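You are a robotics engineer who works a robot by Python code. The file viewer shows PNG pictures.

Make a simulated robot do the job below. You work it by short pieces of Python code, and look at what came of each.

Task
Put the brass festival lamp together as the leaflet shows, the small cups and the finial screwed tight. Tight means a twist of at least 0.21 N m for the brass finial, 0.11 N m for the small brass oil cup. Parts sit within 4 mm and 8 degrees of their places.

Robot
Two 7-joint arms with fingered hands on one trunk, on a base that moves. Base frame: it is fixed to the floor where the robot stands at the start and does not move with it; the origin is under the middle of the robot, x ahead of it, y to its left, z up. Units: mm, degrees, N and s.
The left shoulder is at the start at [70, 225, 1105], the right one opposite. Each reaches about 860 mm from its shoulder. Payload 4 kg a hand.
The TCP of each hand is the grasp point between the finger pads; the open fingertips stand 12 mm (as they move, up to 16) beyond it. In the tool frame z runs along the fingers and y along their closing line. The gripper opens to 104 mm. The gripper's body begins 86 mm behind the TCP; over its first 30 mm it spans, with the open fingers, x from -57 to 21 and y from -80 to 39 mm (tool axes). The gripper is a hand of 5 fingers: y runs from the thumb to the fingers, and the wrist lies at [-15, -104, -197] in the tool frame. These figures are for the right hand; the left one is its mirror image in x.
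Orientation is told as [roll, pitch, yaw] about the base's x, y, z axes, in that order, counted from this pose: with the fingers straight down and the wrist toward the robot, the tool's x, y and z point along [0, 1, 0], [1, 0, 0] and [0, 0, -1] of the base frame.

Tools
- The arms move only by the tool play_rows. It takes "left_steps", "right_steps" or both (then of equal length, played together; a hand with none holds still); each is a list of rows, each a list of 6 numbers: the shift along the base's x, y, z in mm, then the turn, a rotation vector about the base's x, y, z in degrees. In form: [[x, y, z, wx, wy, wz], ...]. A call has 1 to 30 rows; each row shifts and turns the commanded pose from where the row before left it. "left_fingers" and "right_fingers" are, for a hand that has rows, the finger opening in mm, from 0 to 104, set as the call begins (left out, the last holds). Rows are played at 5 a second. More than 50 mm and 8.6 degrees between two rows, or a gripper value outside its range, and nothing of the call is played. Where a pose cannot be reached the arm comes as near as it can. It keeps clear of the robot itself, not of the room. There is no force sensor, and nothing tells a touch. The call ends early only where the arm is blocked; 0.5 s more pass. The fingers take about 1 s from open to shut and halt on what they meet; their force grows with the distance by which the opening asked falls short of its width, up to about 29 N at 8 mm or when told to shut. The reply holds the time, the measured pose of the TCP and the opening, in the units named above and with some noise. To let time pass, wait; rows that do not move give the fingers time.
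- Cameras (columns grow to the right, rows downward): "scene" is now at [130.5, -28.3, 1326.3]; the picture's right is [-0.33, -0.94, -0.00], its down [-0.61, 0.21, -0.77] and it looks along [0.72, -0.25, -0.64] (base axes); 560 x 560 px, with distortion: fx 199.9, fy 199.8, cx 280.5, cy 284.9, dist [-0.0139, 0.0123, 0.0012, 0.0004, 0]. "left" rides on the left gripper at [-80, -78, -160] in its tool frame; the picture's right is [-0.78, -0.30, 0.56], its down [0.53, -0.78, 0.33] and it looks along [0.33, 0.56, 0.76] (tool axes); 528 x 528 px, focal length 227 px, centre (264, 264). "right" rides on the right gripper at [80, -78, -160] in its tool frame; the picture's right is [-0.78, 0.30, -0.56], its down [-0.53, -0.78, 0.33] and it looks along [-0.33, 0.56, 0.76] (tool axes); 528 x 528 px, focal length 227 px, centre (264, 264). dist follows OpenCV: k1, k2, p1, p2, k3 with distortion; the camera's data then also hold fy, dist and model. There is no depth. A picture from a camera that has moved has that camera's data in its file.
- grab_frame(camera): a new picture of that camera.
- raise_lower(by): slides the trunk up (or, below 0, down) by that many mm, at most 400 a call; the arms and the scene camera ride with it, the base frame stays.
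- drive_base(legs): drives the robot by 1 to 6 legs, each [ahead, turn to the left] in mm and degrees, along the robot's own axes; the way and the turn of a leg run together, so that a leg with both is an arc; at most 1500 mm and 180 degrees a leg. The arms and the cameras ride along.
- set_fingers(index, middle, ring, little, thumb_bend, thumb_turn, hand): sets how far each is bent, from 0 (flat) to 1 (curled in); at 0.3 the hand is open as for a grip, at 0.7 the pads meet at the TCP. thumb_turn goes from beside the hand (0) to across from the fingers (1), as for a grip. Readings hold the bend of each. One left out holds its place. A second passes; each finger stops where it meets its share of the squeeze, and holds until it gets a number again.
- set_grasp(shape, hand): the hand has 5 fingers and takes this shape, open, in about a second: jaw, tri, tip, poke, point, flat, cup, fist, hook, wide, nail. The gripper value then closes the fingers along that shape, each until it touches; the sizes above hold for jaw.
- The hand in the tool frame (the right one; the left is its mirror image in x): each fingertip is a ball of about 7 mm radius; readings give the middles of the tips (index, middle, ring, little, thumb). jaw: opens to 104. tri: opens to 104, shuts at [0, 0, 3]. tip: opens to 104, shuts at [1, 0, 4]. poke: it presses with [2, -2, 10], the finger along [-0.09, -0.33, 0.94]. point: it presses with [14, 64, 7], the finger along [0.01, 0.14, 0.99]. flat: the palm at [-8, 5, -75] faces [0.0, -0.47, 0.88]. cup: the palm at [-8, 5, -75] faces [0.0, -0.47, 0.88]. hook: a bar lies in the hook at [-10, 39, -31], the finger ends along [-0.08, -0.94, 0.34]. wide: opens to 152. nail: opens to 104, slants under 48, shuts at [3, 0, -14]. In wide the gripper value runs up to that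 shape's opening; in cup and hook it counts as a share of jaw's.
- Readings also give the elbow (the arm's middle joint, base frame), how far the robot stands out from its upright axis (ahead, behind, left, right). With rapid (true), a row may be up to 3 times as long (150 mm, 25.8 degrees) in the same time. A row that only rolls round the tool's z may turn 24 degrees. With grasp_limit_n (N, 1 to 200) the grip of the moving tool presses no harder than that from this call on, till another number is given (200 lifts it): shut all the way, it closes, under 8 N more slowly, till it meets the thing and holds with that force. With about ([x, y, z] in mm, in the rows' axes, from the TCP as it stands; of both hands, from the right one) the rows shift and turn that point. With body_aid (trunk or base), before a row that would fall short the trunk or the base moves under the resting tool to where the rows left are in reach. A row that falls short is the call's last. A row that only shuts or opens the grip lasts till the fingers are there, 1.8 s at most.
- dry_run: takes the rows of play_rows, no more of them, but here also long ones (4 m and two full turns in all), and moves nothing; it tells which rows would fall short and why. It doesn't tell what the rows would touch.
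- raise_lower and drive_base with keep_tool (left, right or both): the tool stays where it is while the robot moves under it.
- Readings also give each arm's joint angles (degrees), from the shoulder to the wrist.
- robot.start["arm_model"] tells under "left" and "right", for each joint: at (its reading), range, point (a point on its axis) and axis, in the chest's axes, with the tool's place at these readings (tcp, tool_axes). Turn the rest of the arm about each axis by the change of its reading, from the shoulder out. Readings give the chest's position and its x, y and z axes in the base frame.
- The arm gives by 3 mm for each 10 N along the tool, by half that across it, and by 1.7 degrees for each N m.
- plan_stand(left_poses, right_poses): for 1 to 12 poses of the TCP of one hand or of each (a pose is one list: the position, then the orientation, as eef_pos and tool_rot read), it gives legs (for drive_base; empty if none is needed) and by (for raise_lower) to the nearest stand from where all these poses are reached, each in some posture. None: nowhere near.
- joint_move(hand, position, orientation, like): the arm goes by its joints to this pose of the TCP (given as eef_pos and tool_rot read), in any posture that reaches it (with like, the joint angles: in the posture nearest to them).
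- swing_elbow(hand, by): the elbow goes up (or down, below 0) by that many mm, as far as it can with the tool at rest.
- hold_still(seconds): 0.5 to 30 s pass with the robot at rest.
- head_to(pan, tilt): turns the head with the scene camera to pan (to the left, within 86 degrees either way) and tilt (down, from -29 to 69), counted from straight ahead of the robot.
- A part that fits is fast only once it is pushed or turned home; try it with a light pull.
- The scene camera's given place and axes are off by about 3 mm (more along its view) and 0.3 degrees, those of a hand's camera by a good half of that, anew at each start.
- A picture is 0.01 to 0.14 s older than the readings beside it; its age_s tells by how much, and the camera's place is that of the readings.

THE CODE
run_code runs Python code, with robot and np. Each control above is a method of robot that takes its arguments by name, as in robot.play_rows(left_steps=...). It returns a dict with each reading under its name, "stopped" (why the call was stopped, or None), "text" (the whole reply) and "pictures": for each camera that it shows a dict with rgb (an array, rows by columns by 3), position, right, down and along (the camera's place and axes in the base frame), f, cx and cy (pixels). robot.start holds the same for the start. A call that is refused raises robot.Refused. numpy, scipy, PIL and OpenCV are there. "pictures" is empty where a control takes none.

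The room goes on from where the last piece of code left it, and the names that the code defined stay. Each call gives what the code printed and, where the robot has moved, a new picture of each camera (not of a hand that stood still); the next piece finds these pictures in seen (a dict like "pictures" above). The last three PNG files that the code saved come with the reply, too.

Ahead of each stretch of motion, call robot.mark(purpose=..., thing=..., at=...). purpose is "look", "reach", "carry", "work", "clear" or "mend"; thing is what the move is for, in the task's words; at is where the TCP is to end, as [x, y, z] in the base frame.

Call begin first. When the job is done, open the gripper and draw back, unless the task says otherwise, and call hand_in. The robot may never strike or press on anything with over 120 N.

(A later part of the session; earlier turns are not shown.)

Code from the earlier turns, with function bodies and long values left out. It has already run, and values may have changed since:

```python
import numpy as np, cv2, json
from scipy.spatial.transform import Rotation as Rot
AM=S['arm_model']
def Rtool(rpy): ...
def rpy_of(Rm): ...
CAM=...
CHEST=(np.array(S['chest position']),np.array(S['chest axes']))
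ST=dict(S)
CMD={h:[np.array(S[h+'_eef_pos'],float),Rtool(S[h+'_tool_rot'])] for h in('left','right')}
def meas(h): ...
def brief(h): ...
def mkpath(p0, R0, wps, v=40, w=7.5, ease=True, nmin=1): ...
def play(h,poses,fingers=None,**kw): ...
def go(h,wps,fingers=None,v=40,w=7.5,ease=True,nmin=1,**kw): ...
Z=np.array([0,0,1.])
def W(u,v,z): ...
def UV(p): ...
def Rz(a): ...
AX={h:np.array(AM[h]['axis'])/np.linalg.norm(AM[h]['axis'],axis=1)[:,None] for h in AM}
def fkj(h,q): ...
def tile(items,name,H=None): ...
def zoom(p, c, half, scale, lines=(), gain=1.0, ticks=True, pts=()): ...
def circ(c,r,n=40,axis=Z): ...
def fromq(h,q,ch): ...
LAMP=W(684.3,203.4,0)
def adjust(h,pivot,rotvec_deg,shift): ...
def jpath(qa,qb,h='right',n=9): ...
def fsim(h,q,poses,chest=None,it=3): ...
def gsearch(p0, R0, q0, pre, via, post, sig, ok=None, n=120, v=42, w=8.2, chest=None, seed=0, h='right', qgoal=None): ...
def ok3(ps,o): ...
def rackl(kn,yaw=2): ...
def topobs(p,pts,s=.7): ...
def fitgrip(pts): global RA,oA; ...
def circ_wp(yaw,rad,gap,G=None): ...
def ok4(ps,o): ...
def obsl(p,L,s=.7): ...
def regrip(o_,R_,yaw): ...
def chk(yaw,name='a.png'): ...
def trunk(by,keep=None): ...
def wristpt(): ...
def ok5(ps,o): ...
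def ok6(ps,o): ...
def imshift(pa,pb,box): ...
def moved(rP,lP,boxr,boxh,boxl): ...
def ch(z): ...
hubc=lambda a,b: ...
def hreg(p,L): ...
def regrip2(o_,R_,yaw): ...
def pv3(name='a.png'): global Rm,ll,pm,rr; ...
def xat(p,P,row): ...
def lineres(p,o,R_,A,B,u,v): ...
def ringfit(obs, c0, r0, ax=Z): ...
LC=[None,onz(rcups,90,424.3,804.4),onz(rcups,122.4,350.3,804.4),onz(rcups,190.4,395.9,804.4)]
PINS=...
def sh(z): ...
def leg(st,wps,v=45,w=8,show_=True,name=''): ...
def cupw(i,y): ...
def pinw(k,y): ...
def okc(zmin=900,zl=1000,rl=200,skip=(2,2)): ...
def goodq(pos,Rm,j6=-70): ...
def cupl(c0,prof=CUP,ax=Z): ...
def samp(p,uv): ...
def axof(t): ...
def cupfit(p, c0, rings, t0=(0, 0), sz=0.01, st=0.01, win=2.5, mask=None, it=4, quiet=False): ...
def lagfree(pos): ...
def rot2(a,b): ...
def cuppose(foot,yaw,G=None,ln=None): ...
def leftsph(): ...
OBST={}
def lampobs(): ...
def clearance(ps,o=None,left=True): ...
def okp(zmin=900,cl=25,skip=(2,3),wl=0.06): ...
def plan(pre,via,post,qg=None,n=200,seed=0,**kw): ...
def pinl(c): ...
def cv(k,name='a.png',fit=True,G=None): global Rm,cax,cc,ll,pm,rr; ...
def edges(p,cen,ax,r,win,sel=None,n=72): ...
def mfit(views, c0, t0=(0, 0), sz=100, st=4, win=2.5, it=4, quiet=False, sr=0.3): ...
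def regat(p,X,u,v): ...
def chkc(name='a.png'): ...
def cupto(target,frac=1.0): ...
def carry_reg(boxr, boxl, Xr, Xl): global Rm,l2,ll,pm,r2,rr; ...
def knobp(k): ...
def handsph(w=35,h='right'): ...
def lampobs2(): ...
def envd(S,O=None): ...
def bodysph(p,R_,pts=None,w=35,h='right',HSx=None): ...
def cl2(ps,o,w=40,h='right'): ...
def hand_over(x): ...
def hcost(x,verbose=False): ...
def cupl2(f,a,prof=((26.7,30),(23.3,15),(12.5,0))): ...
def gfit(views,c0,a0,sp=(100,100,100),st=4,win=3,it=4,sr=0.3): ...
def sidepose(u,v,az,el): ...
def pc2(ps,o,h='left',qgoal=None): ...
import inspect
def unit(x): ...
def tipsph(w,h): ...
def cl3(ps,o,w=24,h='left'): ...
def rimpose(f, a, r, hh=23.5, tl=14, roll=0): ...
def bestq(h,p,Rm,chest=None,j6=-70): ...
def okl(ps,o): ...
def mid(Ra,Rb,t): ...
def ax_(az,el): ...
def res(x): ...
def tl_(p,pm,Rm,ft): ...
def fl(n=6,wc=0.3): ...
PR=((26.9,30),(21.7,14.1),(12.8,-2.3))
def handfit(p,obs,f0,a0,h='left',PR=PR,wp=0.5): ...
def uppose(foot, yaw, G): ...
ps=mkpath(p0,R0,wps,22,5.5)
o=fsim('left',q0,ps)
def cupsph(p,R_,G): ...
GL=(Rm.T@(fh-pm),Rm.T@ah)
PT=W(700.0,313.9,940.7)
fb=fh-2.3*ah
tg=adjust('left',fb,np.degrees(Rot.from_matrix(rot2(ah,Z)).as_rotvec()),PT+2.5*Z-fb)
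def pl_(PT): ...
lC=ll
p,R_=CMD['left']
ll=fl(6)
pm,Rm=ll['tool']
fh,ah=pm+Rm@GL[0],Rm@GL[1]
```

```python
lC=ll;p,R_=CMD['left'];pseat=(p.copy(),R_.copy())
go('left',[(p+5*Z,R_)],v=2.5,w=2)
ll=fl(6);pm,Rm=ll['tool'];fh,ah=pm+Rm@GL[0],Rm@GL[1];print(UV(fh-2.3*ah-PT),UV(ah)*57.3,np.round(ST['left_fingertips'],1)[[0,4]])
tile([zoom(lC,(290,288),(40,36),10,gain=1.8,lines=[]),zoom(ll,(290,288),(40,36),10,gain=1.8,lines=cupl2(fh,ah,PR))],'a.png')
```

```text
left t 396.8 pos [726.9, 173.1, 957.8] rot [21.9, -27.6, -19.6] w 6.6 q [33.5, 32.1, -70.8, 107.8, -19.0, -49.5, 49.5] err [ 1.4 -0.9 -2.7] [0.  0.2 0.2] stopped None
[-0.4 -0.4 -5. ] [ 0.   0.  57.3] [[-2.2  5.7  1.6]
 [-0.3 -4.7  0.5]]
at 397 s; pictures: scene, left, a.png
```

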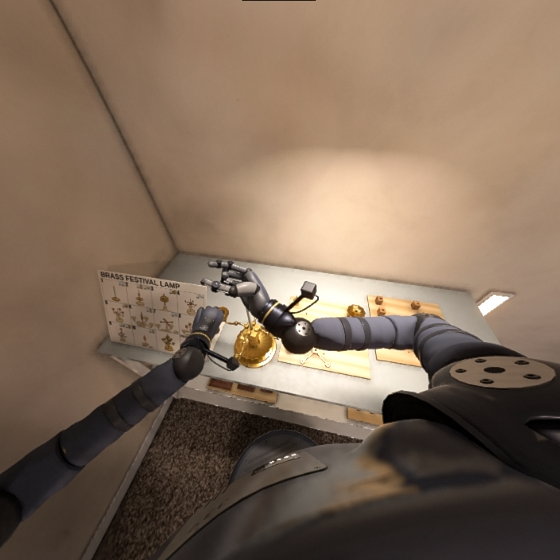

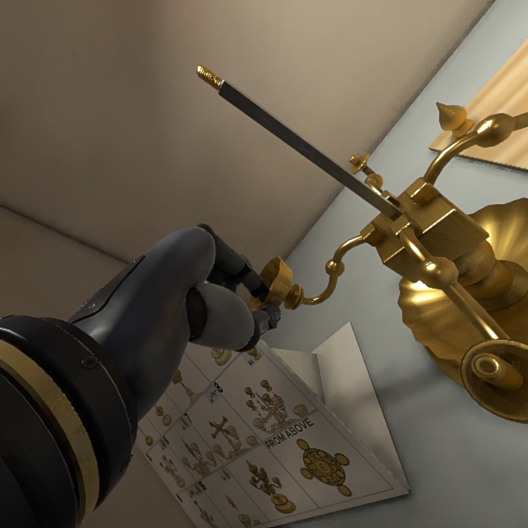

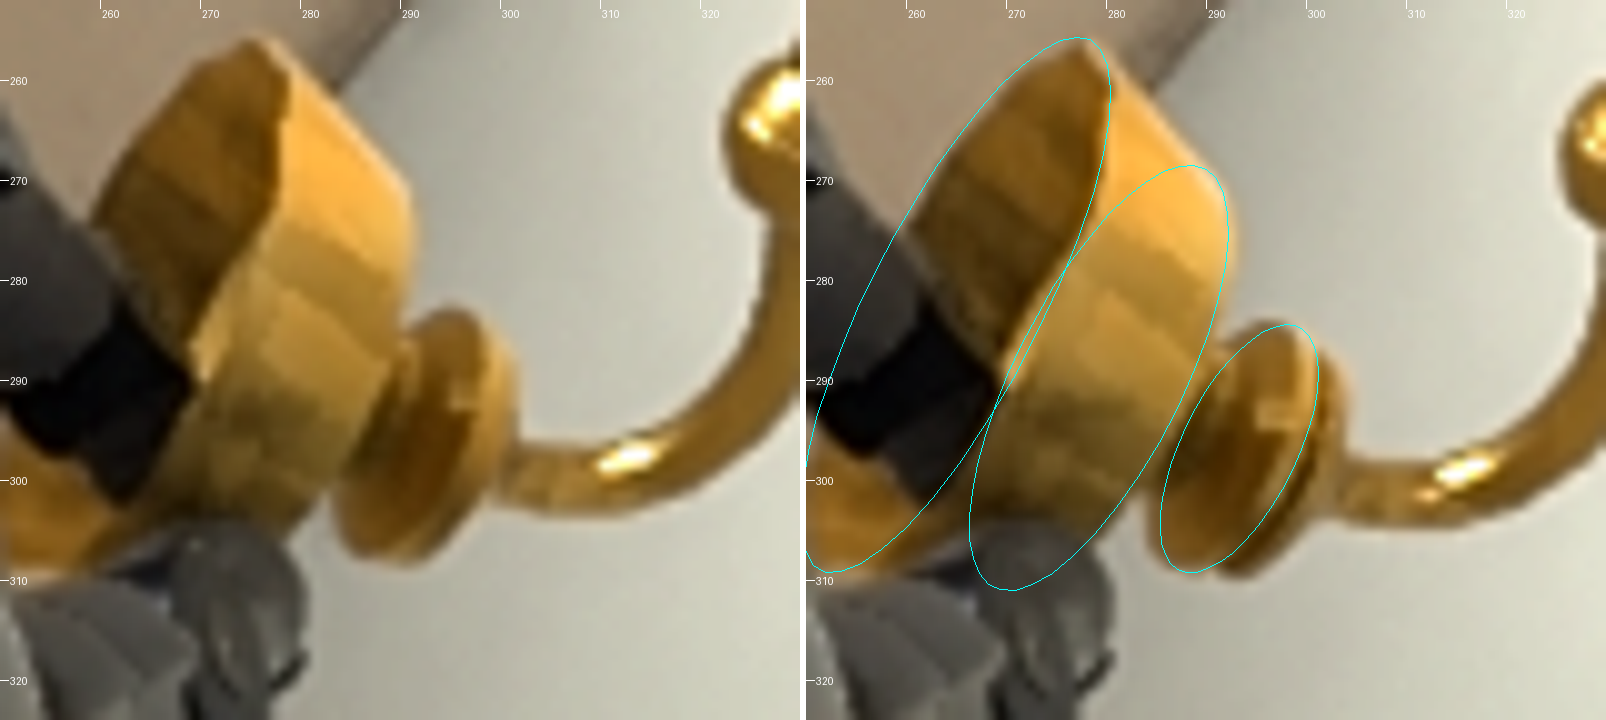

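```python
lC=ll;p,R_=pseat
go('left',[(p-4*Z,R_)],v=3,w=2)
ll=fl(6);pm,Rm=ll['tool'];fh,ah=pm+Rm@GL[0],Rm@GL[1];print(UV(fh-2.3*ah-PT),UV(ah)*57.3,np.round(ST['left_fingertips'],1)[[0,4]])
tile([zoom(lC,(290,288),(40,36),10,gain=1.8,lines=[]),zoom(ll,(290,288),(40,36),10,gain=1.8,lines=cupl2(fh,ah,PR))],'a.png')
```

```text
left t 397.8 pos [727.4, 174.0, 952.0] rot [22.0, -27.7, -19.8] w 6.6 q [32.8, 31.7, -70.7, 106.6, -20.2, -48.6, 50.1] err [ 1.9 -0.   0.5] [0.1 0.  0. ] stopped None
[  0.4   0.5 -11.9] [-0.1 -0.1 57.3] [[-2.2  5.7  1.6]
 [-0.3 -4.7  0.5]]
at 398 s; pictures: scene, left, a.png
```

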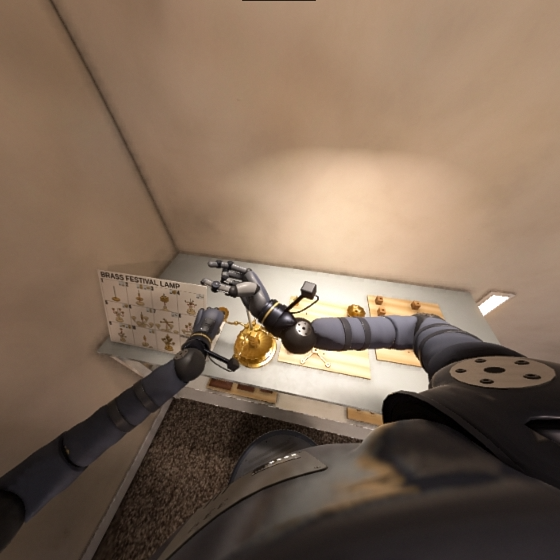

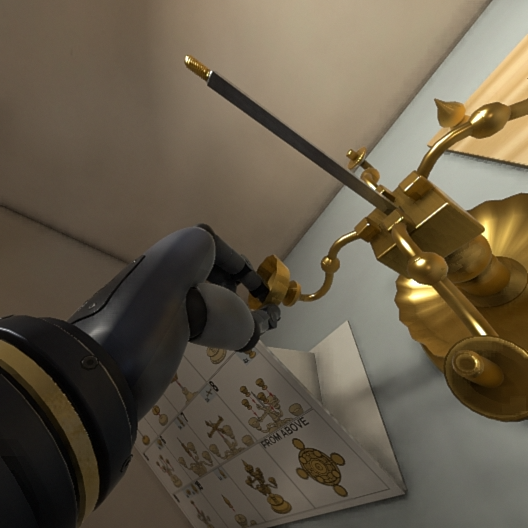

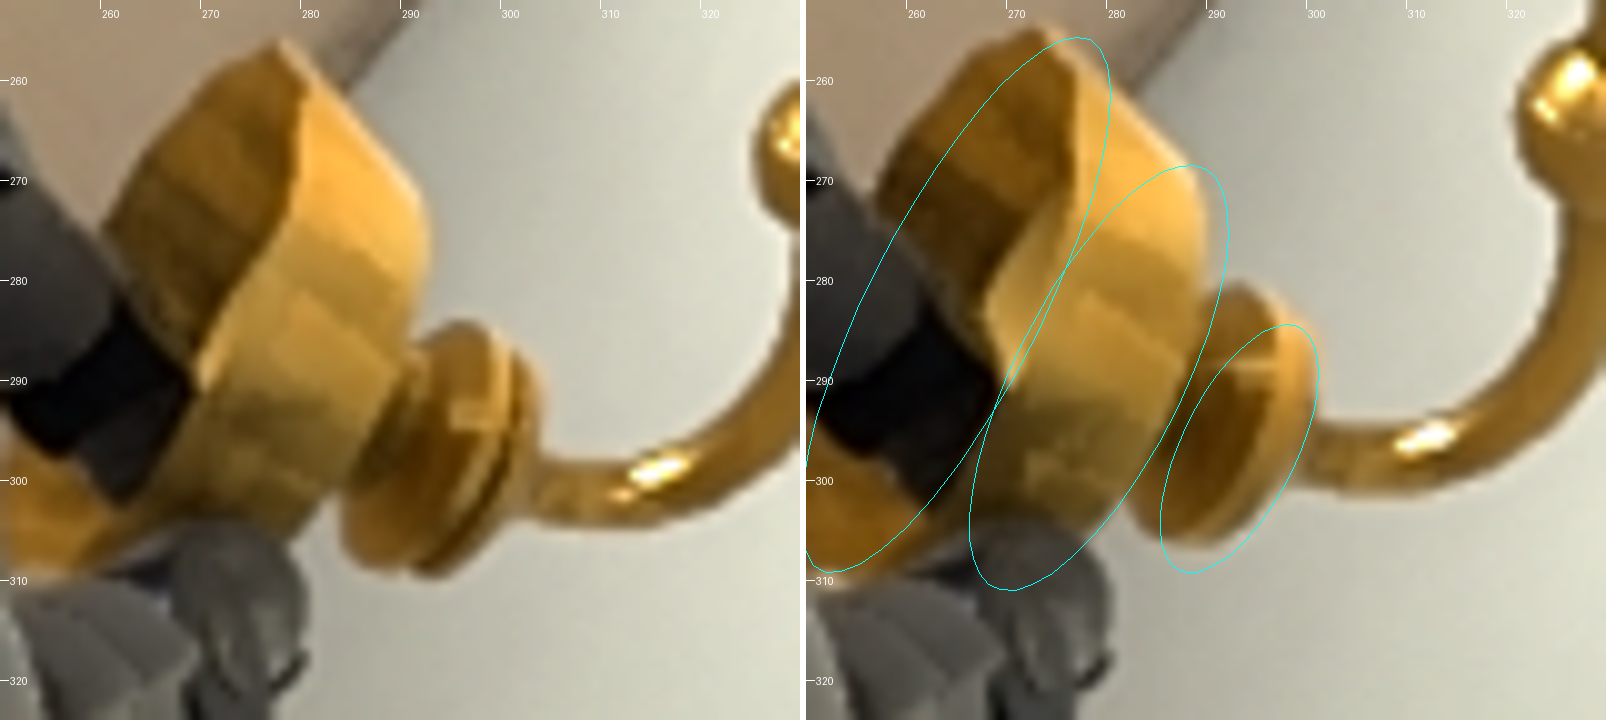

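```python
lC=ll;p,R_=pseat
go('left',[(p+5*Z,R_)],v=4.5,w=2)
ll=fl(6);pm,Rm=ll['tool'];fh,ah=pm+Rm@GL[0],Rm@GL[1];print(UV(fh-2.3*ah-PT),UV(ah)*57.3,np.round(ST['left_fingertips'],1)[[0,4]])
tile([zoom(lC,(290,288),(40,36),10,gain=1.8,lines=[]),zoom(ll,(290,288),(40,36),10,gain=1.8,lines=cupl2(fh,ah,PR))],'a.png')
```

```text
left t 398.5 pos [726.4, 172.6, 959.4] rot [21.9, -27.6, -19.5] w 6.6 q [33.2, 32.2, -70.5, 108.0, -18.9, -49.5, 49.3] err [ 0.9 -1.4 -1.1] [0.  0.2 0.3] stopped None
[-0.2 -0.2 -4. ] [ 0.  -0.  57.3] [[-2.2  5.7  1.6]
 [-0.3 -4.7  0.5]]
at 399 s; pictures: scene, left, a.png
```

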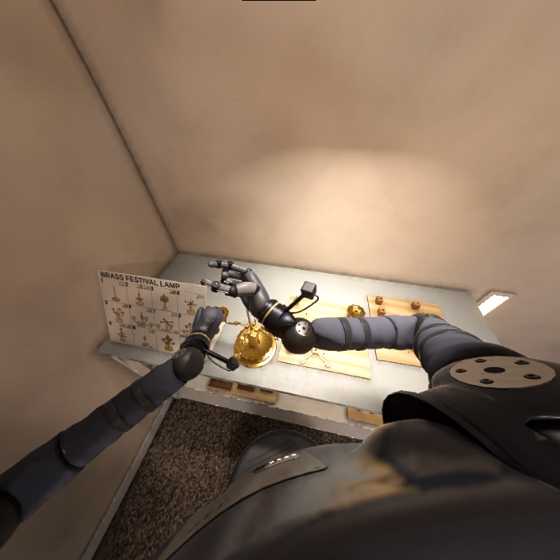

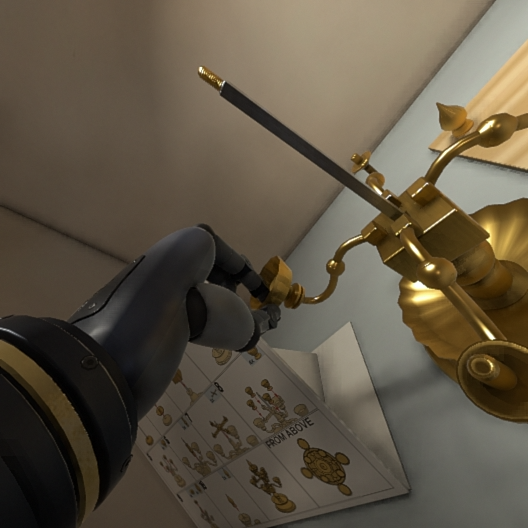

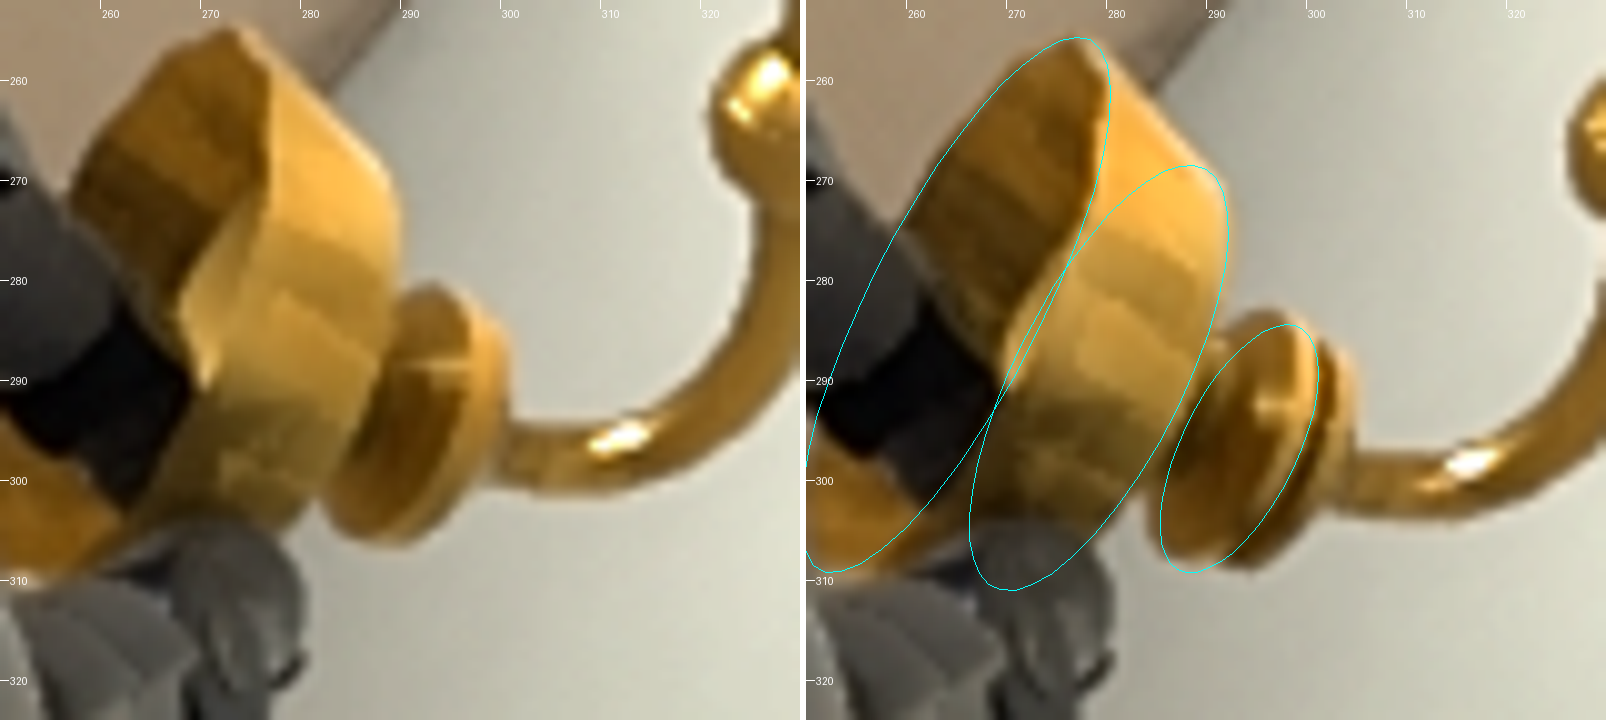

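```python
p,R_=pseat
go('left',[(p+0.3*Z,R_)],v=3,w=2)
OBS=(np.array([652.4,237.4,1086.5]),Rtool([-49.1,-37.4,18.1]))
p0,R0=CMD['left'];q0=np.array(ST['left_joint angles'])
wps=[(p0+18*Z-4*R0[:,2],R0,9),(p0+55*Z-25*R0[:,2],mid(R0,OBS[1],.12),25),OBS]
ps=mkpath(p0,R0,wps,35,8);o=fsim('left',q0,ps)
print(len(ps),[x_[0].round() for x_ in o[::2]],o[-1][0].round(),max(x_[2] for x_ in o));print(cl3(ps,o,20))
robot.mark(purpose='clear',thing='large oil cup',at=[float(v) for v in OBS[0]])
play('left',[tuple(CMD['left'])],fingers=18);brief('left')
lC=ll;ll=fl(6);print(np.round(ST['left_fingertips'],1)[[0,4]])
tile([zoom(ll,(280,288),(45,40),10,gain=1.8)],'a.png')
```

```text
left t 399.3 pos [727.6, 173.4, 954.1] rot [22.1, -27.7, -19.7] w 6.6 q [32.9, 31.9, -70.5, 107.3, -19.6, -49.0, 49.6] err [ 2.1 -0.6 -1.7] [0.2 0.  0.2] stopped None
Traceback (most recent call last):
  File "code313", line 6, in <module>
    ps=mkpath(p0,R0,wps,35,8);o=fsim('left',q0,ps)
                                ~~~~^^^^^^^^^^^^^^
  File "code77", line 12, in fsim
    T_,Ro,pts,J=fkj(h,q);e=np.concatenate([pc-T_,_rv(Rc@Ro.T)*200])
                ~~~^^^^^
  File "code17", line 15, in fkj
    p=PT[h][i];pts[i]=Rm@p+t;axs[i]=Rm@AX[h][i]
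      ~~^^^
IndexError: only integers, slices (`:`), ellipsis (`...`), numpy.newaxis (`None`) and integer or boolean arrays are valid indices
at 399 s; pictures: scene, left
```

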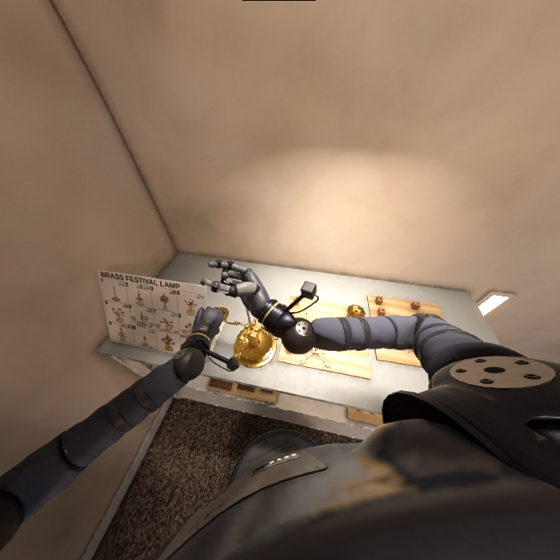

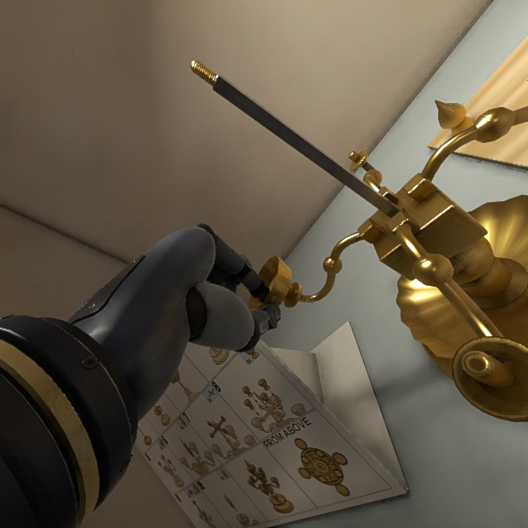

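```python
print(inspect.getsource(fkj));PINT=PT.copy()
print({k:type(v) for k,v in AM['left'].items()},AX['left'])
PT={h:np.array(AM[h]['point'],float) for h in AM}
for h in('left','right'):print(fromq(h,np.array(ST[h+'_joint angles']),CHEST)[0],meas(h)[0])
import types
used=set()
for n_,f in list(globals().items()):
    if isinstance(f,types.FunctionType):
        def walk(c):
            used.update(c.co_names)
            for k_ in c.co_consts:
                if isinstance(k_,types.CodeType):walk(k_)
        walk(f.__code__)
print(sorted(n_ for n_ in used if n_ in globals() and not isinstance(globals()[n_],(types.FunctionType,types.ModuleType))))
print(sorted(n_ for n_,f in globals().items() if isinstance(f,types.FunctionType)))
```

```text
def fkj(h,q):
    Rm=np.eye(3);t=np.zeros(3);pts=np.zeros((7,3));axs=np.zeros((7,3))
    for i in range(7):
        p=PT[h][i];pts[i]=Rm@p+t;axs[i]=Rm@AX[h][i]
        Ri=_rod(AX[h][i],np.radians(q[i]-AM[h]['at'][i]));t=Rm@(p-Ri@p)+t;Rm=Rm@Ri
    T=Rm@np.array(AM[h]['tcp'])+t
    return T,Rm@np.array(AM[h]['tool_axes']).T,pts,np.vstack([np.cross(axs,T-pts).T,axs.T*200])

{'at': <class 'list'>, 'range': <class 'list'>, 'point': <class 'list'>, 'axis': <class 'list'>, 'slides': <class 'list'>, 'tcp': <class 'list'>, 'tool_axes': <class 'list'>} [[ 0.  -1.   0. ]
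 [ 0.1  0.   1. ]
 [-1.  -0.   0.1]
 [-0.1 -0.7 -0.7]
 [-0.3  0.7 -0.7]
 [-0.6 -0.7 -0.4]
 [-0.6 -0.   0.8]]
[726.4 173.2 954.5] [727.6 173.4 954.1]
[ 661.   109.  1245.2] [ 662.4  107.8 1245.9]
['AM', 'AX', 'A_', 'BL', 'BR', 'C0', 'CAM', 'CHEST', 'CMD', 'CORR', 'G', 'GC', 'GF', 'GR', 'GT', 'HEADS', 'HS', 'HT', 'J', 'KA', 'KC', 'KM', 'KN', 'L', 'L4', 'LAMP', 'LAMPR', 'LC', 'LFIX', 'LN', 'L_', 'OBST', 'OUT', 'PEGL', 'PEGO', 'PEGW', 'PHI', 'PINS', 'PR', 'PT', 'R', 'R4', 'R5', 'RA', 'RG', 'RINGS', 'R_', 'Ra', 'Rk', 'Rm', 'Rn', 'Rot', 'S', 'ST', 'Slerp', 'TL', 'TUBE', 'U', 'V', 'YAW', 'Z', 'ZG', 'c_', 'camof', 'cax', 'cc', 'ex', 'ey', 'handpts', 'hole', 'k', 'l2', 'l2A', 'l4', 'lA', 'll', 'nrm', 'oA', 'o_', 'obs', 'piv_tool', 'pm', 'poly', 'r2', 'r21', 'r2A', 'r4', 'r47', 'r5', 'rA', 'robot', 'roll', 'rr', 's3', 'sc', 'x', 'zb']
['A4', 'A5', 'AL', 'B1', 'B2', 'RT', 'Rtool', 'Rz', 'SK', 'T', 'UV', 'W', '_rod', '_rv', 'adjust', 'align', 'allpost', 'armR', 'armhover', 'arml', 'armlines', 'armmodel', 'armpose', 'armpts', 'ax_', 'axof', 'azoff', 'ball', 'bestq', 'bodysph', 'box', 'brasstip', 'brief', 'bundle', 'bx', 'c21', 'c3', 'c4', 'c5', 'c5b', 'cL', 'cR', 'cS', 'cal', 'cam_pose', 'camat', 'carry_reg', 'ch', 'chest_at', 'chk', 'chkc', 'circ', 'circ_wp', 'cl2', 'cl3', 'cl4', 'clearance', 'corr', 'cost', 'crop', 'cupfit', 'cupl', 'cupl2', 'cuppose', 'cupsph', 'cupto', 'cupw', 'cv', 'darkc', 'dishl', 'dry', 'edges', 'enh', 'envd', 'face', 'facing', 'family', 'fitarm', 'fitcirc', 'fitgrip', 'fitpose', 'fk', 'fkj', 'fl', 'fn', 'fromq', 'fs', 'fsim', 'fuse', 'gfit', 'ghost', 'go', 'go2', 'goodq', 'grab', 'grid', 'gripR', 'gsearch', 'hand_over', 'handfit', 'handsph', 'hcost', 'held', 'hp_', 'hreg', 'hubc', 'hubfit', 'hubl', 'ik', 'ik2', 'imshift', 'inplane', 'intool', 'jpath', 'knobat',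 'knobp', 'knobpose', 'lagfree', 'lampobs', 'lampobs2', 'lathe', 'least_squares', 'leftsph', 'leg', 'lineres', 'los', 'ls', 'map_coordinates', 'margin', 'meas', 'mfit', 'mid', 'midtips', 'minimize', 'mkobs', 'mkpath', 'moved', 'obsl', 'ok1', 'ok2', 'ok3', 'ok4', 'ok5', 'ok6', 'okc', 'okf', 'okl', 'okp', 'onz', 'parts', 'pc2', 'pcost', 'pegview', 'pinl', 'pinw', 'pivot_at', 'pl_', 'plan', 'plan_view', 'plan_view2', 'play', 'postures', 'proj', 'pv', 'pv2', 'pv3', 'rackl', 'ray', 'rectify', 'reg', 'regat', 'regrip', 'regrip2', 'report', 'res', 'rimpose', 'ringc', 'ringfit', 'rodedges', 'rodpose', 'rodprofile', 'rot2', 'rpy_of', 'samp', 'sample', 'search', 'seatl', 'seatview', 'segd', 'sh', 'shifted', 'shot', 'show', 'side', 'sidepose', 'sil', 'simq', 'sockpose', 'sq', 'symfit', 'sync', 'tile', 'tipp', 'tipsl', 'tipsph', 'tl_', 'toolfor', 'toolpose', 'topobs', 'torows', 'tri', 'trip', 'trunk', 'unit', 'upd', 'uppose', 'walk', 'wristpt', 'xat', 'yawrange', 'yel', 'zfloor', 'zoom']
at 399 s; pictures: none, as the robot has not moved
```

```python
p0,R0=CMD['left'];q0=np.array(ST['left_joint angles'])
wps=[(p0+18*Z-4*R0[:,2],R0,9),(p0+55*Z-25*R0[:,2],mid(R0,OBS[1],.12),25),OBS]
ps=mkpath(p0,R0,wps,35,8);o=fsim('left',q0,ps)
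print(len(ps),[x_[0].round() for x_ in o[::2]],o[-1][0].round(),max(x_[2] for x_ in o));print(cl3(ps,o,20))
robot.mark(purpose='clear',thing='large oil cup',at=[float(v) for v in OBS[0]])
play('left',[tuple(CMD['left'])],fingers=18);brief('left')
lC=ll;ll=fl(6);print(np.round(ST['left_fingertips'],1)[[0,4]])
tile([zoom(ll,(280,288),(45,40),10,gain=1.8)],'a.png')
```

```text
13 [array([ 33.,  32., -70., 108., -19., -49.,  49.]), array([ 35.,  33., -70., 111., -16., -52.,  48.]), array([ 36.,  36., -68., 118., -10., -53.,  49.]), array([ 33.,  43., -62., 122.,  -6., -43.,  57.]), array([ 26.,  50., -54., 123.,  -5., -29.,  69.]), array([ 15.,  54., -43., 121.,  -4., -14.,  81.]), array([  7.,  54., -34., 120.,  -2.,  -4.,  87.])] [  7.  54. -34. 120.  -2.  -4.  87.] 0.1835449084907788
[[ 14.  22.  30.  50.  59.  59.  71.  86. 104. 122. 137. 149. 153.]
 [156. 162. 160. 158. 157. 166. 187. 208. 230. 251. 271. 290. 299.]
 [ 40.  42.  44.  53.  64.  72.  79.  87.  98. 109. 122. 135. 141.]
 [161. 169. 177. 199. 221. 235. 242. 250. 257. 265. 273. 281. 286.]]
left t 400.6 pos [727.9, 173.9, 954.9] rot [22.1, -27.7, -19.6] w 16.5 q [32.9, 31.9, -70.5, 107.2, -19.6, -48.9, 49.6] err [ 2.4 -0.1 -0.9] [0.2 0.  0.3] stopped None
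[[  0.1  15.    3.9]
 [  0.  -14.7   3.3]]
at 401 s; pictures: scene, left, a.png
```

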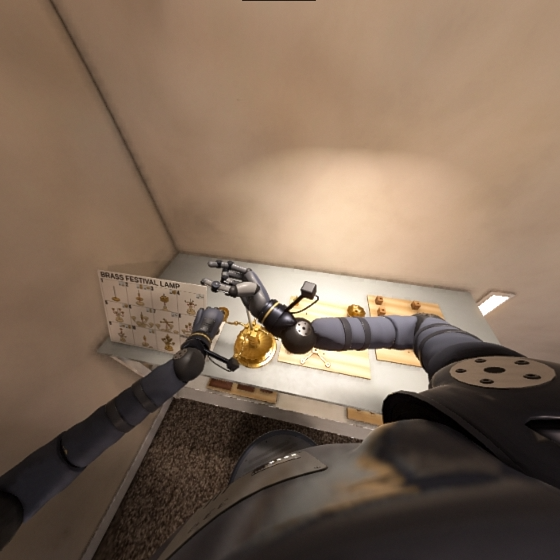

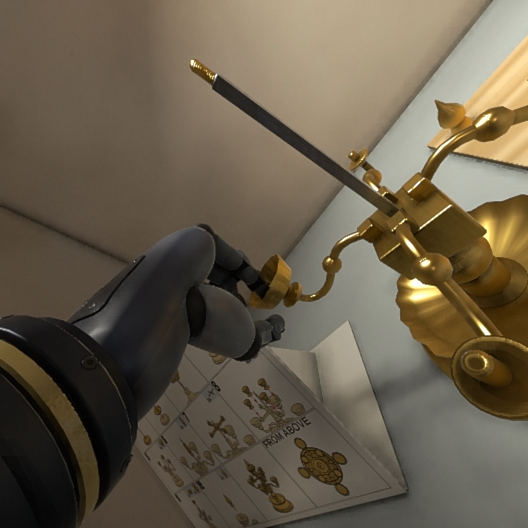

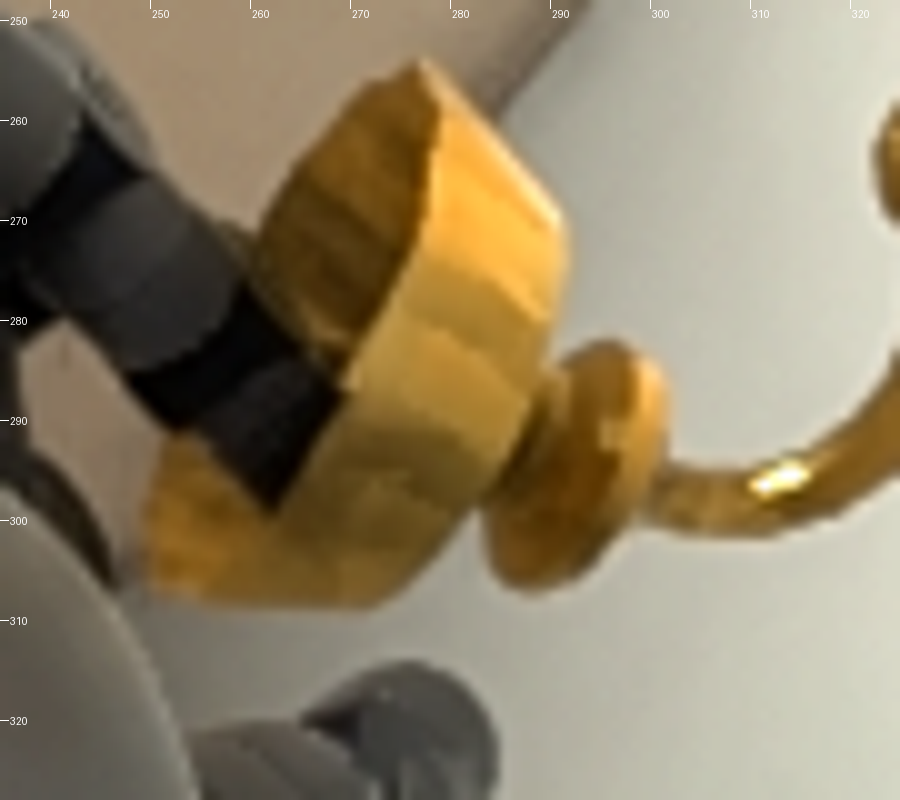

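```python
camO=OBS[0]+OBS[1]@CAM['left']['p'];print(UV(camO))
best=None
for rx in(-20,-10,0,10,20):
  for ry in(0,10,20):
    R1=Rot.from_rotvec(np.radians(OBS[1]@np.array([ry,rx,0.]))).as_matrix()@OBS[1]
    for sg in(1,-1):
        R1=Rot.from_rotvec(np.radians(OBS[1]@np.array([sg*ry,rx,0.]))).as_matrix()@OBS[1];p1=camO-R1@CAM['left']['p']
        ps=mkpath(p0,R0,wps[:2]+[(p1,R1)],35,8);o=fsim('left',q0,ps)
        d=R1.T@(LAMP+1020*Z-camO);px=264+227*np.array([d@CAM['left']['r'],d@CAM['left']['d']])/(d@CAM['left']['a'])
        print(rx,sg*ry,UV(p1).round(),len(ps),o[-1][0].round(),'px',px.round(),cl3(ps[-1:],o[-1:],20).T[0])
        if ry==0:break
```

```text
[ 415.2  344.3 1170.4]
-20 0 [ 599.  310. 1113.] 15 [ 13.  50. -42. 114.  11.  12.  83.] px [323. 367.] [ 94. 284. 146. 298.]
-20 10 [ 585.  292. 1090.] 15 [ 28.  58. -61. 115.  24.  13.  77.] px [303. 325.] [ 96. 284. 140. 284.]
-20 -10 [ 607.  331. 1137.] 15 [  5.  41. -29. 114.   1.  13.  87.] px [344. 417.] [ 98. 275. 153. 296.]
-20 20 [ 567.  275. 1068.] 15 [ 53.  61. -91. 115.  38.  16.  70.] px [285. 289.] [101. 281. 139. 263.]
-20 -20 [ 610.  353. 1161.] 16 [ -0.  31. -19. 114.  -9.  15.  90.] px [370. 483.] [104. 265. 164. 292.]
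-10 0 [ 596.  337. 1098.] 14 [ 10.  52. -37. 117.   5.   4.  84.] px [365. 350.] [125. 292. 143. 297.]
-10 10 [ 583.  320. 1075.] 13 [ 24.  59. -54. 117.  19.   4.  77.] px [341. 308.] [124. 291. 144. 275.]
-10 -10 [ 604.  357. 1122.] 14 [  2.  42. -25. 117.  -7.   6.  89.] px [393. 400.] [129. 291. 150. 310.]
-10 20 [ 566.  304. 1053.] 13 [ 48.  64. -83. 117.  38.   7.  66.] px [319. 272.] [118. 288. 140. 255.]
-10 -20 [ 606.  377. 1147.] 15 [ -3.  32. -16. 116. -17.   9.  93.] px [428. 467.] [133. 281. 161. 305.]
0 0 [ 590.  366. 1086.] 13 [  7.  54. -34. 120.  -2.  -4.  87.] px [410. 330.] [153. 299. 141. 286.]
0 10 [ 578.  349. 1063.] 12 [ 20.  61. -49. 120.  13.  -4.  78.] px [381. 288.] [151. 297. 138. 264.]
0 -10 [ 597.  384. 1111.] 13 [ -0.  45. -22. 119. -15.  -2.  93.] px [446. 382.] [159. 298. 150. 308.]
0 20 [ 561.  334. 1042.] 12 [ 39.  66. -72. 119.  35.  -4.  64.] px [355. 251.] [131. 294. 142. 244.]
0 -20 [ 598.  402. 1136.] 14 [ -5.  34. -14. 119. -27.   1.  97.] px [494. 451.] [162. 296. 162. 320.]
10 0 [ 580.  394. 1079.] 12 [  6.  57. -32. 123.  -9. -13.  90.] px [462. 307.] [180. 303. 146. 278.]
10 10 [ 569.  379. 1056.] 11 [ 18.  64. -46. 122.   7. -13.  80.] px [425. 264.] [168. 301. 141. 256.]
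10 -10 [ 586.  411. 1103.] 12 [ -2.  49. -22. 122. -23. -11.  97.] px [509. 360.] [187. 304. 156. 301.]
10 20 [ 554.  366. 1035.] 11 [ 32.  68. -63. 122.  28. -14.  65.] px [394. 226.] [152. 298. 142. 237.]
10 -20 [ 587.  427. 1128.] 13 [ -7.  38. -13. 122. -36.  -7. 102.] px [576. 433.] [191. 303. 168. 322.]
20 0 [ 567.  422. 1076.] 11 [  7.  62. -34. 126. -15. -22.  93.] px [525. 277.] [193. 306. 156. 274.]
20 10 [ 557.  409. 1053.] 10 [ 17.  67. -46. 126.   2. -22.  82.] px [478. 232.] [187. 304. 150. 253.]
20 -10 [ 572.  437. 1100.] 11 [ -1.  55. -24. 126. -30. -21. 101.] px [589. 332.] [193. 308. 166. 297.]
20 20 [ 543.  396. 1032.] 10 [ 29.  70. -57. 125.  22. -24.  67.] px [440. 193.] [177. 300. 150. 235.]
20 -20 [ 572.  451. 1124.] 12 [ -7.  46. -17. 125. -44. -19. 108.] px [688. 412.] [193. 308. 179. 321.]
at 401 s; pictures: none, as the robot has not moved
```

```python
GRM=(np.array([11.0,14.2,27.0]),unit([-20.5,21.5,-48.8]))
def cupobs(c,R=27,H=32,n=12):return [np.r_[c+Rz(a)@np.array([R-5,0,H-7]),6] for a in np.arange(n)*360/n]+[np.r_[c+(H/2)*Z,H/2]]
SC=[W(881,-292,793),W(823,-317,793),W(884,-547,793),W(760,-505,793)]
OBST.pop('rightarm',None);print(list(OBST))
OBST['cupL']=cupobs(PINS['left']-7.5*Z)
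OBST['board']=[np.r_[W(763.1,-129.3,z),13] for z in(805,825,842)]+[np.r_[W(695.5,61.4,815),17],np.r_[W(921.2,72.6,830),18],np.r_[W(912.7,-191.4,790),35]]+[np.r_[W(707.3,-31.3,800)+Rz(47.9-11.8+a)@np.array([r_,0,0]),12] for a in(0,90,180,270) for r_ in(0,35,68)]
for i,c in enumerate(SC):OBST['sc%d'%i]=cupobs(c,18,28,8)
print([UV(c) for c in LC])
for i in(1,2,3):OBST['lc%d'%i]=cupobs(W(*UV(LC[i])[:2],791))
for i in(1,2,3):
    keep=OBST.pop('lc%d'%i)
    for yaw in(-45,-30,-15,0,15):
        p,R_=uppose(W(*UV(LC[i])[:2],793),yaw,GRM);x_=bestq('right',p,R_)
        print(i,yaw,UV(p).round(),'cam',UV(p+R_@CAM['right']['p']).round(),x_ and (x_[0].round(),x_[1][3].round(),cl3([(p,R_)],[x_],20,'right').T[0]))
    OBST['lc%d'%i]=keep
for k in('far','right','front'):
    for yaw in(0,30,50,70,90):
        p,R_=uppose(PINS[k]-5*Z,yaw,GRM);x_=bestq('right',p,R_)
        print(k,yaw,UV(p).round(),'cam',UV(p+R_@CAM['right']['p']).round(),x_ and (x_[0].round(),x_[1][3].round(),cl3([(p,R_)],[x_],20,'right').T[0]))
```

```text
[]
[array([ 769. , -297. ,  804.4]), array([ 804.5, -403.3,  804.4]), array([ 880.6, -387. ,  804.4]), array([ 863.7, -490. ,  804.4])]
1 -45 [ 788. -386.  815.] cam [ 802. -208.  893.] (array([-15.,  16.,  23.,  88., -44., -72.,  69.]), array([ 415., -268., 1023.]), array([ 32., 122., 546.,  17.]))
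1 -30 [ 784. -391.  815.] cam [ 751. -215.  893.] (array([-30.,  33.,   8.,  93., -32., -69.,  82.]), array([ 417., -371., 1085.]), array([ 40., 168., 548.,  17.]))
1 -15 [ 781. -397.  815.] cam [ 704. -236.  893.] (array([-29.,  68., -33.,  95., -21., -72., 119.]), array([ 541., -434., 1209.]), array([ 42., 204., 565.,  17.]))
1 0 [ 780. -403.  815.] cam [ 664. -267.  893.] (array([-37.,  72., -32.,  93., -36., -62., 127.]), array([ 541., -443., 1233.]), array([ 45., 222., 597.,  17.]))
1 15 [ 781. -409.  815.] cam [ 634. -308.  893.] (array([  29.,    3.,  120.,   88.,   38.,  -74., -122.]), array([ 564.,  -98., 1041.]), array([ 47., 187., 442.,  17.]))
2 -45 [ 864. -370.  815.] cam [ 878. -192.  893.] (array([ -1.,  18.,  22.,  74., -47., -70.,  67.]), array([ 489., -239., 1021.]), array([  3.,  92., 536.,  17.]))
2 -30 [ 860. -375.  815.] cam [ 827. -199.  893.] (array([-15.,  40.,  -1.,  81., -27., -70.,  82.]), array([ 492., -356., 1082.]), array([  4., 127., 544.,  17.]))
2 -15 [ 857. -380.  815.] cam [ 780. -219.  893.] (array([  40.,   72., -109.,   85.,   -4.,  -69.,  131.]), array([ 644., -374., 1236.]), array([  8., 156., 556.,  17.]))
2 0 [ 856. -387.  815.] cam [ 740. -251.  893.] (array([-12.,  73., -50.,  85., -28., -56., 123.]), array([ 578., -420., 1223.]), array([ -4., 161., 584.,  17.]))
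2 15 [ 857. -393.  815.] cam [ 710. -292.  893.] (array([-29.,  72., -32.,  80., -52., -43., 132.]), array([ 553., -435., 1227.]), array([ -9., 158., 625.,  17.]))
3 -45 [ 847. -473.  815.] cam [ 861. -295.  893.] (array([-15.,  42.,   6.,  71., -21., -70.,  84.]), array([ 501., -362., 1091.]), array([  4., 122., 636.,  17.]))
3 -30 [ 843. -478.  815.] cam [ 810. -302.  893.] (array([ -0.,  73., -59.,  76.,  -0., -64., 123.]), array([ 594., -409., 1220.]), array([  6., 140., 641.,  17.]))
3 -15 [ 840. -483.  815.] cam [ 763. -322.  893.] (array([  7.,  78., -79.,  77., -14., -57., 136.]), array([ 602., -412., 1244.]), array([ 15., 149., 656.,  17.]))
3 0 [ 840. -490.  815.] cam [ 723. -354.  893.] (array([  29.,   12.,  114.,   74.,   35.,  -52., -113.]), array([ 589., -145., 1050.]), array([ 20., 145., 482.,  17.]))
3 15 [ 840. -496.  815.] cam [ 693. -395.  893.] (array([-44.,  66., -13.,  66., -80., -33., 155.]), array([ 509., -449., 1218.]), array([ 12., 152., 728.,  17.]))
far 0 [768. 188. 960.] cam [ 652.  324. 1039.] (array([ 21.,  -7., -37.,  84., -57., -98.,  54.]), array([ 501.,  -37., 1034.]), array([-22.,  58.,  66., 162.]))
far 30 [772. 176. 960.] cam [ 603.  235. 1039.] (array([ 16.,  14., -44., 105., -36., -82.,  43.]), array([ 541., -151., 1026.]), array([-11.,  90., 132., 162.]))
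far 50 [777. 170. 960.] cam [ 598.  168. 1039.] (array([ 32.,  38., -66., 112., -17., -70.,  55.]), array([ 646., -228., 1106.]), array([ 11., 126., 147., 162.]))
far 70 [784. 165. 960.] cam [ 617.  103. 1039.] (array([  70.,   49., -112.,  112.,  -16.,  -50.,   81.]), array([ 726., -235., 1247.]), array([ 11., 151., 160., 162.]))
far 90 [792. 164. 960.] cam [ 657.   48. 1039.] (array([  5.,  16.,  -6., 105.,  48., -52., -57.]), array([ 505., -203., 1017.]), array([ 11., 150., 168., 162.]))
right 0 [646.  97. 960.] cam [ 530.  232. 1039.] (array([ -6.,  -7., -40., 111., -74., -98.,  48.]), array([ 373., -119., 1006.]), array([ 11., 159., 203., 162.]))
right 30 [649.  84. 960.] cam [ 481.  144. 1039.] (array([-11.,  15., -43., 127., -55., -81.,  40.]), array([ 414., -239., 1013.]), array([ 11., 216., 242., 162.]))
right 50 [654.  78. 960.] cam [ 476.   76. 1039.] (array([ -7.,  36., -48., 134., -38., -70.,  43.]), array([ 499., -319., 1058.]), array([ 11., 222., 248., 162.]))
right 70 [662.  74. 960.] cam [ 494.   11. 1039.] (array([  67.,   56., -128.,  135.,  -33.,  -70.,   86.]), array([ 709., -280., 1243.]), array([ 11., 226., 256., 162.]))
right 90 [670.  72. 960.] cam [ 534.  -44. 1039.] (array([-24.,  18.,   2., 130.,  50., -49., -60.]), array([ 378., -298., 1038.]), array([ 11., 228., 264., 162.]))
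front 0 [554. 219. 960.] cam [ 438.  355. 1039.] (array([   6.,  -20.,  -56.,   86.,  -73., -114.,   60.]), array([ 384.,  -22., 1030.]), array([ 11., 190., 164., 162.]))
front 30 [558. 207. 960.] cam [ 389.  266. 1039.] (array([ -1.,  -4., -62., 108., -65., -94.,  45.]), array([ 400., -119., 1004.]), array([ 11., 209., 173., 162.]))
front 50 [563. 200. 960.] cam [ 384.  199. 1039.] (array([  9.,  14., -71., 120., -47., -89.,  44.]), array([ 497., -173., 1012.]), array([ 11., 212., 176., 162.]))
front 70 [570. 196. 960.] cam [ 403.  133. 1039.] (array([ 12.,  28., -70., 127., -34., -71.,  39.]), array([ 548., -231., 1039.]), array([ 11., 216., 179., 162.]))
front 90 [578. 194. 960.] cam [ 443.   78. 1039.] (array([  73.,   32., -130.,  129.,  -25.,  -67.,   83.]), array([ 734., -143., 1236.]), array([ 11., 188., 178., 162.]))
at 401 s; pictures: none, as the robot has not moved
```

```python
def lcf(i):return W(*UV(LC[i])[:2],793)
pg,Rg=uppose(lcf(1),-45,GRM);ph_=pg+45*Z-12*Rg[:,2];qg=bestq('right',ph_,Rg)[0];print(qg.round())
qR=np.array(ST['right_joint angles']);jpath(qR,qg)
def okr(ps,o,skip=(2,2),cl=35,w=20):
    c=cl3(ps[skip[0]:len(ps)-skip[1]:2],o[skip[0]:len(ps)-skip[1]:2],w,'right');P=np.array([p for p,_ in ps])
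    return np.clip(cl-c,0,None).sum()*2+np.linalg.norm(np.diff(P,axis=0),axis=1).sum()*0.06
pr0,Rr0=CMD['right']
via=[(W(700,60,1180),mid(Rr0,Rg,.35)),(W(780,-200,1030),mid(Rr0,Rg,.7))]
wpsr,psr,orr=gsearch(pr0,Rr0,qR,[],via,[(ph_,Rg)],(45,16),okr,n=300,h='right',qgoal=qg)
for (p,Rm),x_ in list(zip(psr,orr)):print(UV(p).round(),rpy_of(Rm).round(),x_[0].round(),x_[1][3].round(),round(x_[2],1))
print(cl3(psr,orr,30,'right'))
```

```text
[-17.  16.  24.  99. -41. -79.  61.]
[ 625.  242. 1245.] [114.  10.   4.] elb [ 649. -250. 1117.] wr [ 558.   43. 1169.] rod 71
[ 617.  240. 1286.] [117.  -9.   6.] elb [ 628. -247. 1096.] wr [ 587.   52. 1168.] rod 77
[ 621.  244. 1276.] [108. -24.   7.] elb [ 604. -247. 1076.] wr [ 619.   51. 1164.] rod 75
[ 659.  251. 1222.] [ 90. -32.   9.] elb [ 578. -248. 1059.] wr [ 654.   38. 1152.] rod 54
[ 734.  231. 1135.] [ 67. -32.   9.] elb [ 548. -252. 1045.] wr [ 686.   12. 1133.] rod 57
[ 824.  152. 1032.] [ 44. -25.   2.] elb [ 516. -256. 1034.] wr [ 713.  -27. 1107.] rod 148
[883.   4. 935.] [ 22. -17. -14.] elb [ 482. -262. 1027.] wr [ 729.  -80. 1075.] rod 282
[ 874. -190.  874.] [ -1. -14. -35.] elb [ 447. -269. 1024.] wr [ 731. -144. 1039.] rod 437
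[ 788. -380.  870.] [-23. -22. -57.] elb [ 410. -276. 1026.] wr [ 714. -217. 1005.] rod 592
cost 268.7 rows 41
[ 633.  235. 1247.] [117.   7.   2.] [ 28.  41. -64. 132. 122.  44.  23.] [ 639. -254. 1109.] 0.0
[ 650.  217. 1245.] [123.   3.  -1.] [ 23.  41. -60. 128. 106.  44.  35.] [ 620. -263. 1095.] 0.1
[ 668.  200. 1244.] [129.  -1.  -4.] [ 20.  40. -58. 123.  91.  47.  47.] [ 609. -266. 1088.] 0.1
[ 685.  182. 1242.] [135.  -4.  -8.] [ 19.  39. -57. 117.  81.  53.  57.] [ 605. -262. 1083.] 0.1
[ 703.  165. 1241.] [141.  -8. -13.] [ 20.  37. -56. 111.  73.  60.  64.] [ 605. -255. 1080.] 0.1
[ 720.  148. 1239.] [148. -10. -18.] [ 21.  35. -55. 105.  68.  68.  69.] [ 605. -243. 1076.] 0.0
[ 738.  130. 1238.] [155. -12. -23.] [ 22.  33. -54.  99.  65.  75.  74.] [ 607. -229. 1072.] 0.0
[ 755.  113. 1236.] [162. -14. -28.] [ 24.  30. -52.  92.  62.  82.  78.] [ 609. -212. 1069.] 0.0
[ 773.   96. 1235.] [170. -14. -34.] [ 26.  28. -50.  85.  61.  89.  82.] [ 612. -193. 1068.] 0.0
[ 780.   83. 1230.] [170. -14. -39.] [ 25.  28. -48.  84.  61.  91.  80.] [ 610. -194. 1067.] 0.0
[ 780.   75. 1222.] [165. -14. -44.] [ 22.  29. -47.  87.  62.  90.  72.] [ 601. -211. 1064.] 0.0
[ 780.   67. 1215.] [160. -14. -49.] [ 19.  31. -46.  89.  63.  89.  65.] [ 592. -227. 1062.] 0.0
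[ 781.   58. 1207.] [155. -15. -54.] [ 16.  32. -44.  92.  64.  88.  57.] [ 583. -242. 1060.] 0.0
[ 781.   50. 1199.] [150. -16. -59.] [ 12.  33. -43.  95.  65.  87.  49.] [ 573. -255. 1059.] 0.0
[ 781.   42. 1192.] [145. -18. -64.] [  9.  34. -41.  97.  66.  86.  41.] [ 562. -267. 1058.] 0.0
[ 781.   33. 1184.] [140. -20. -69.] [  6.  35. -40.  99.  67.  86.  33.] [ 552. -276. 1057.] 0.0
[ 781.   25. 1177.] [136. -22. -74.] [  4.  35. -38. 101.  68.  86.  25.] [ 541. -285. 1056.] 0.0
[ 781.   17. 1169.] [131. -25. -79.] [  1.  35. -37. 103.  69.  86.  17.] [ 531. -291. 1054.] 0.0
[ 781.    8. 1161.] [127. -28. -83.] [ -1.  34. -35. 105.  70.  86.   9.] [ 520. -295. 1052.] 0.0
[ 781.    0. 1154.] [123. -31. -87.] [ -4.  33. -34. 106.  71.  86.   1.] [ 510. -298. 1050.] 0.0
[ 781.   -8. 1146.] [119. -35. -92.] [ -5.  32. -33. 107.  71.  87.  -6.] [ 500. -299. 1047.] 0.0
[ 781.  -17. 1138.] [115. -39. -96.] [ -7.  31. -32. 108.  72.  87. -14.] [ 490. -298. 1044.] 0.0
[ 781.  -25. 1131.] [ 111.  -43. -100.] [ -8.  30. -31. 108.  72.  88. -22.] [ 480. -296. 1041.] 0.0
[ 781.  -33. 1123.] [ 108.  -47. -104.] [ -9.  28. -29. 108.  71.  89. -29.] [ 472. -292. 1037.] 0.0
[ 781.  -42. 1116.] [ 104.  -51. -107.] [-10.  26. -28. 108.  71.  90. -37.] [ 463. -286. 1033.] 0.0
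[ 781.  -50. 1108.] [ 101.  -56. -111.] [-10.  24. -27. 107.  70.  91. -44.] [ 456. -280. 1029.] 0.0
[ 781.  -58. 1100.] [  98.  -61. -115.] [-10.  22. -26. 106.  70.  92. -50.] [ 450. -272. 1026.] 0.0
[ 781.  -67. 1093.] [  95.  -65. -119.] [-10.  21. -25. 105.  69.  93. -57.] [ 445. -263. 1022.] 0.0
[ 782.  -75. 1085.] [  93.  -70. -123.] [-10.  19. -24. 103.  68.  94. -63.] [ 441. -255. 1019.] 0.0
[ 782.  -83. 1077.] [  90.  -75. -127.] [ -9.  17. -22. 101.  66.  95. -70.] [ 438. -245. 1016.] 0.0
[ 782.  -95. 1068.] [  83.  -79. -125.] [ -9.  16. -21.  99.  66.  96. -75.] [ 434. -239. 1014.] 0.0
[ 782. -125. 1047.] [ 46. -77. -92.] [-13.  16. -18. 103.  73.  94. -77.] [ 418. -250. 1016.] 0.0
[ 783. -155. 1026.] [ 23. -73. -72.] [-16.  16. -14. 105.  80.  92. -80.] [ 405. -260. 1020.] 0.0
[ 784. -185. 1005.] [ 10. -66. -63.] [-18.  16. -10. 108.  88.  91. -83.] [ 395. -268. 1024.] 0.0
[ 784. -215.  984.] [  2. -60. -58.] [-20.  16.  -6. 110.  96.  89. -86.] [ 388. -276. 1027.] 0.0
[ 785. -245.  964.] [ -4. -53. -56.] [-22.  16.  -1. 110. 104.  87. -90.] [ 384. -283. 1030.] 0.0
[ 786. -275.  943.] [ -9. -46. -55.] [-22.  17.   4. 110. 113.  85. -95.] [ 384. -289. 1033.] 0.0
[ 786. -305.  922.] [-14. -39. -55.] [ -22.   18.    9.  109.  122.   84. -100.] [ 388. -294. 1035.] 0.0
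[ 787. -335.  901.] [-17. -32. -55.] [ -22.   19.   13.  106.  131.   84. -105.] [ 397. -300. 1037.] 0.0
[ 788. -365.  880.] [-21. -26. -56.] [ -20.   21.   17.  102.  140.   83. -111.] [ 411. -305. 1039.] 0.0
[ 788. -380.  870.] [-23. -22. -57.] [ -19.   22.   19.   99.  144.   83. -113.] [ 419. -308. 1040.] 0.0
[[ 78.  74.  74.  74.  74.  67.  49.  39.  42.  42.  35.  33.  35.  40.  47.  54.  62.  69.  75.  81.  85.  88.  89.  89.  87.  83.  79.  73.  60.  45.  35.
   44.  59.  78. 101. 110. 110.  86.  68.  51.  36.]
 [198. 183. 159. 135. 111.  89.  69.  56.  52.  53.  53.  57.  63.  71.  80.  89.  97. 105. 112. 117. 121. 124. 125. 125. 123. 120. 115. 109. 102.  95.  91.
  110. 128. 145. 161. 165. 171. 167. 162. 159. 160.]
 [204. 205. 209. 217. 226. 235. 240. 236. 226. 232. 250. 266. 281. 295. 307. 318. 327. 334. 340. 345. 348. 342. 331. 319. 307. 295. 283. 273. 266. 261. 263.
  286. 310. 334. 360. 388. 417. 449. 482. 518. 536.]
 [282. 268. 261. 256. 242. 225. 212. 202. 196. 191. 186. 182. 179. 176. 175. 174. 174. 174. 174. 174. 175. 175. 174. 173. 172. 169. 166. 162. 156. 150. 144.
  150. 156. 163. 170. 155. 136. 117.  98.  79.  70.]]
at 401 s; pictures: none, as the robot has not moved
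```

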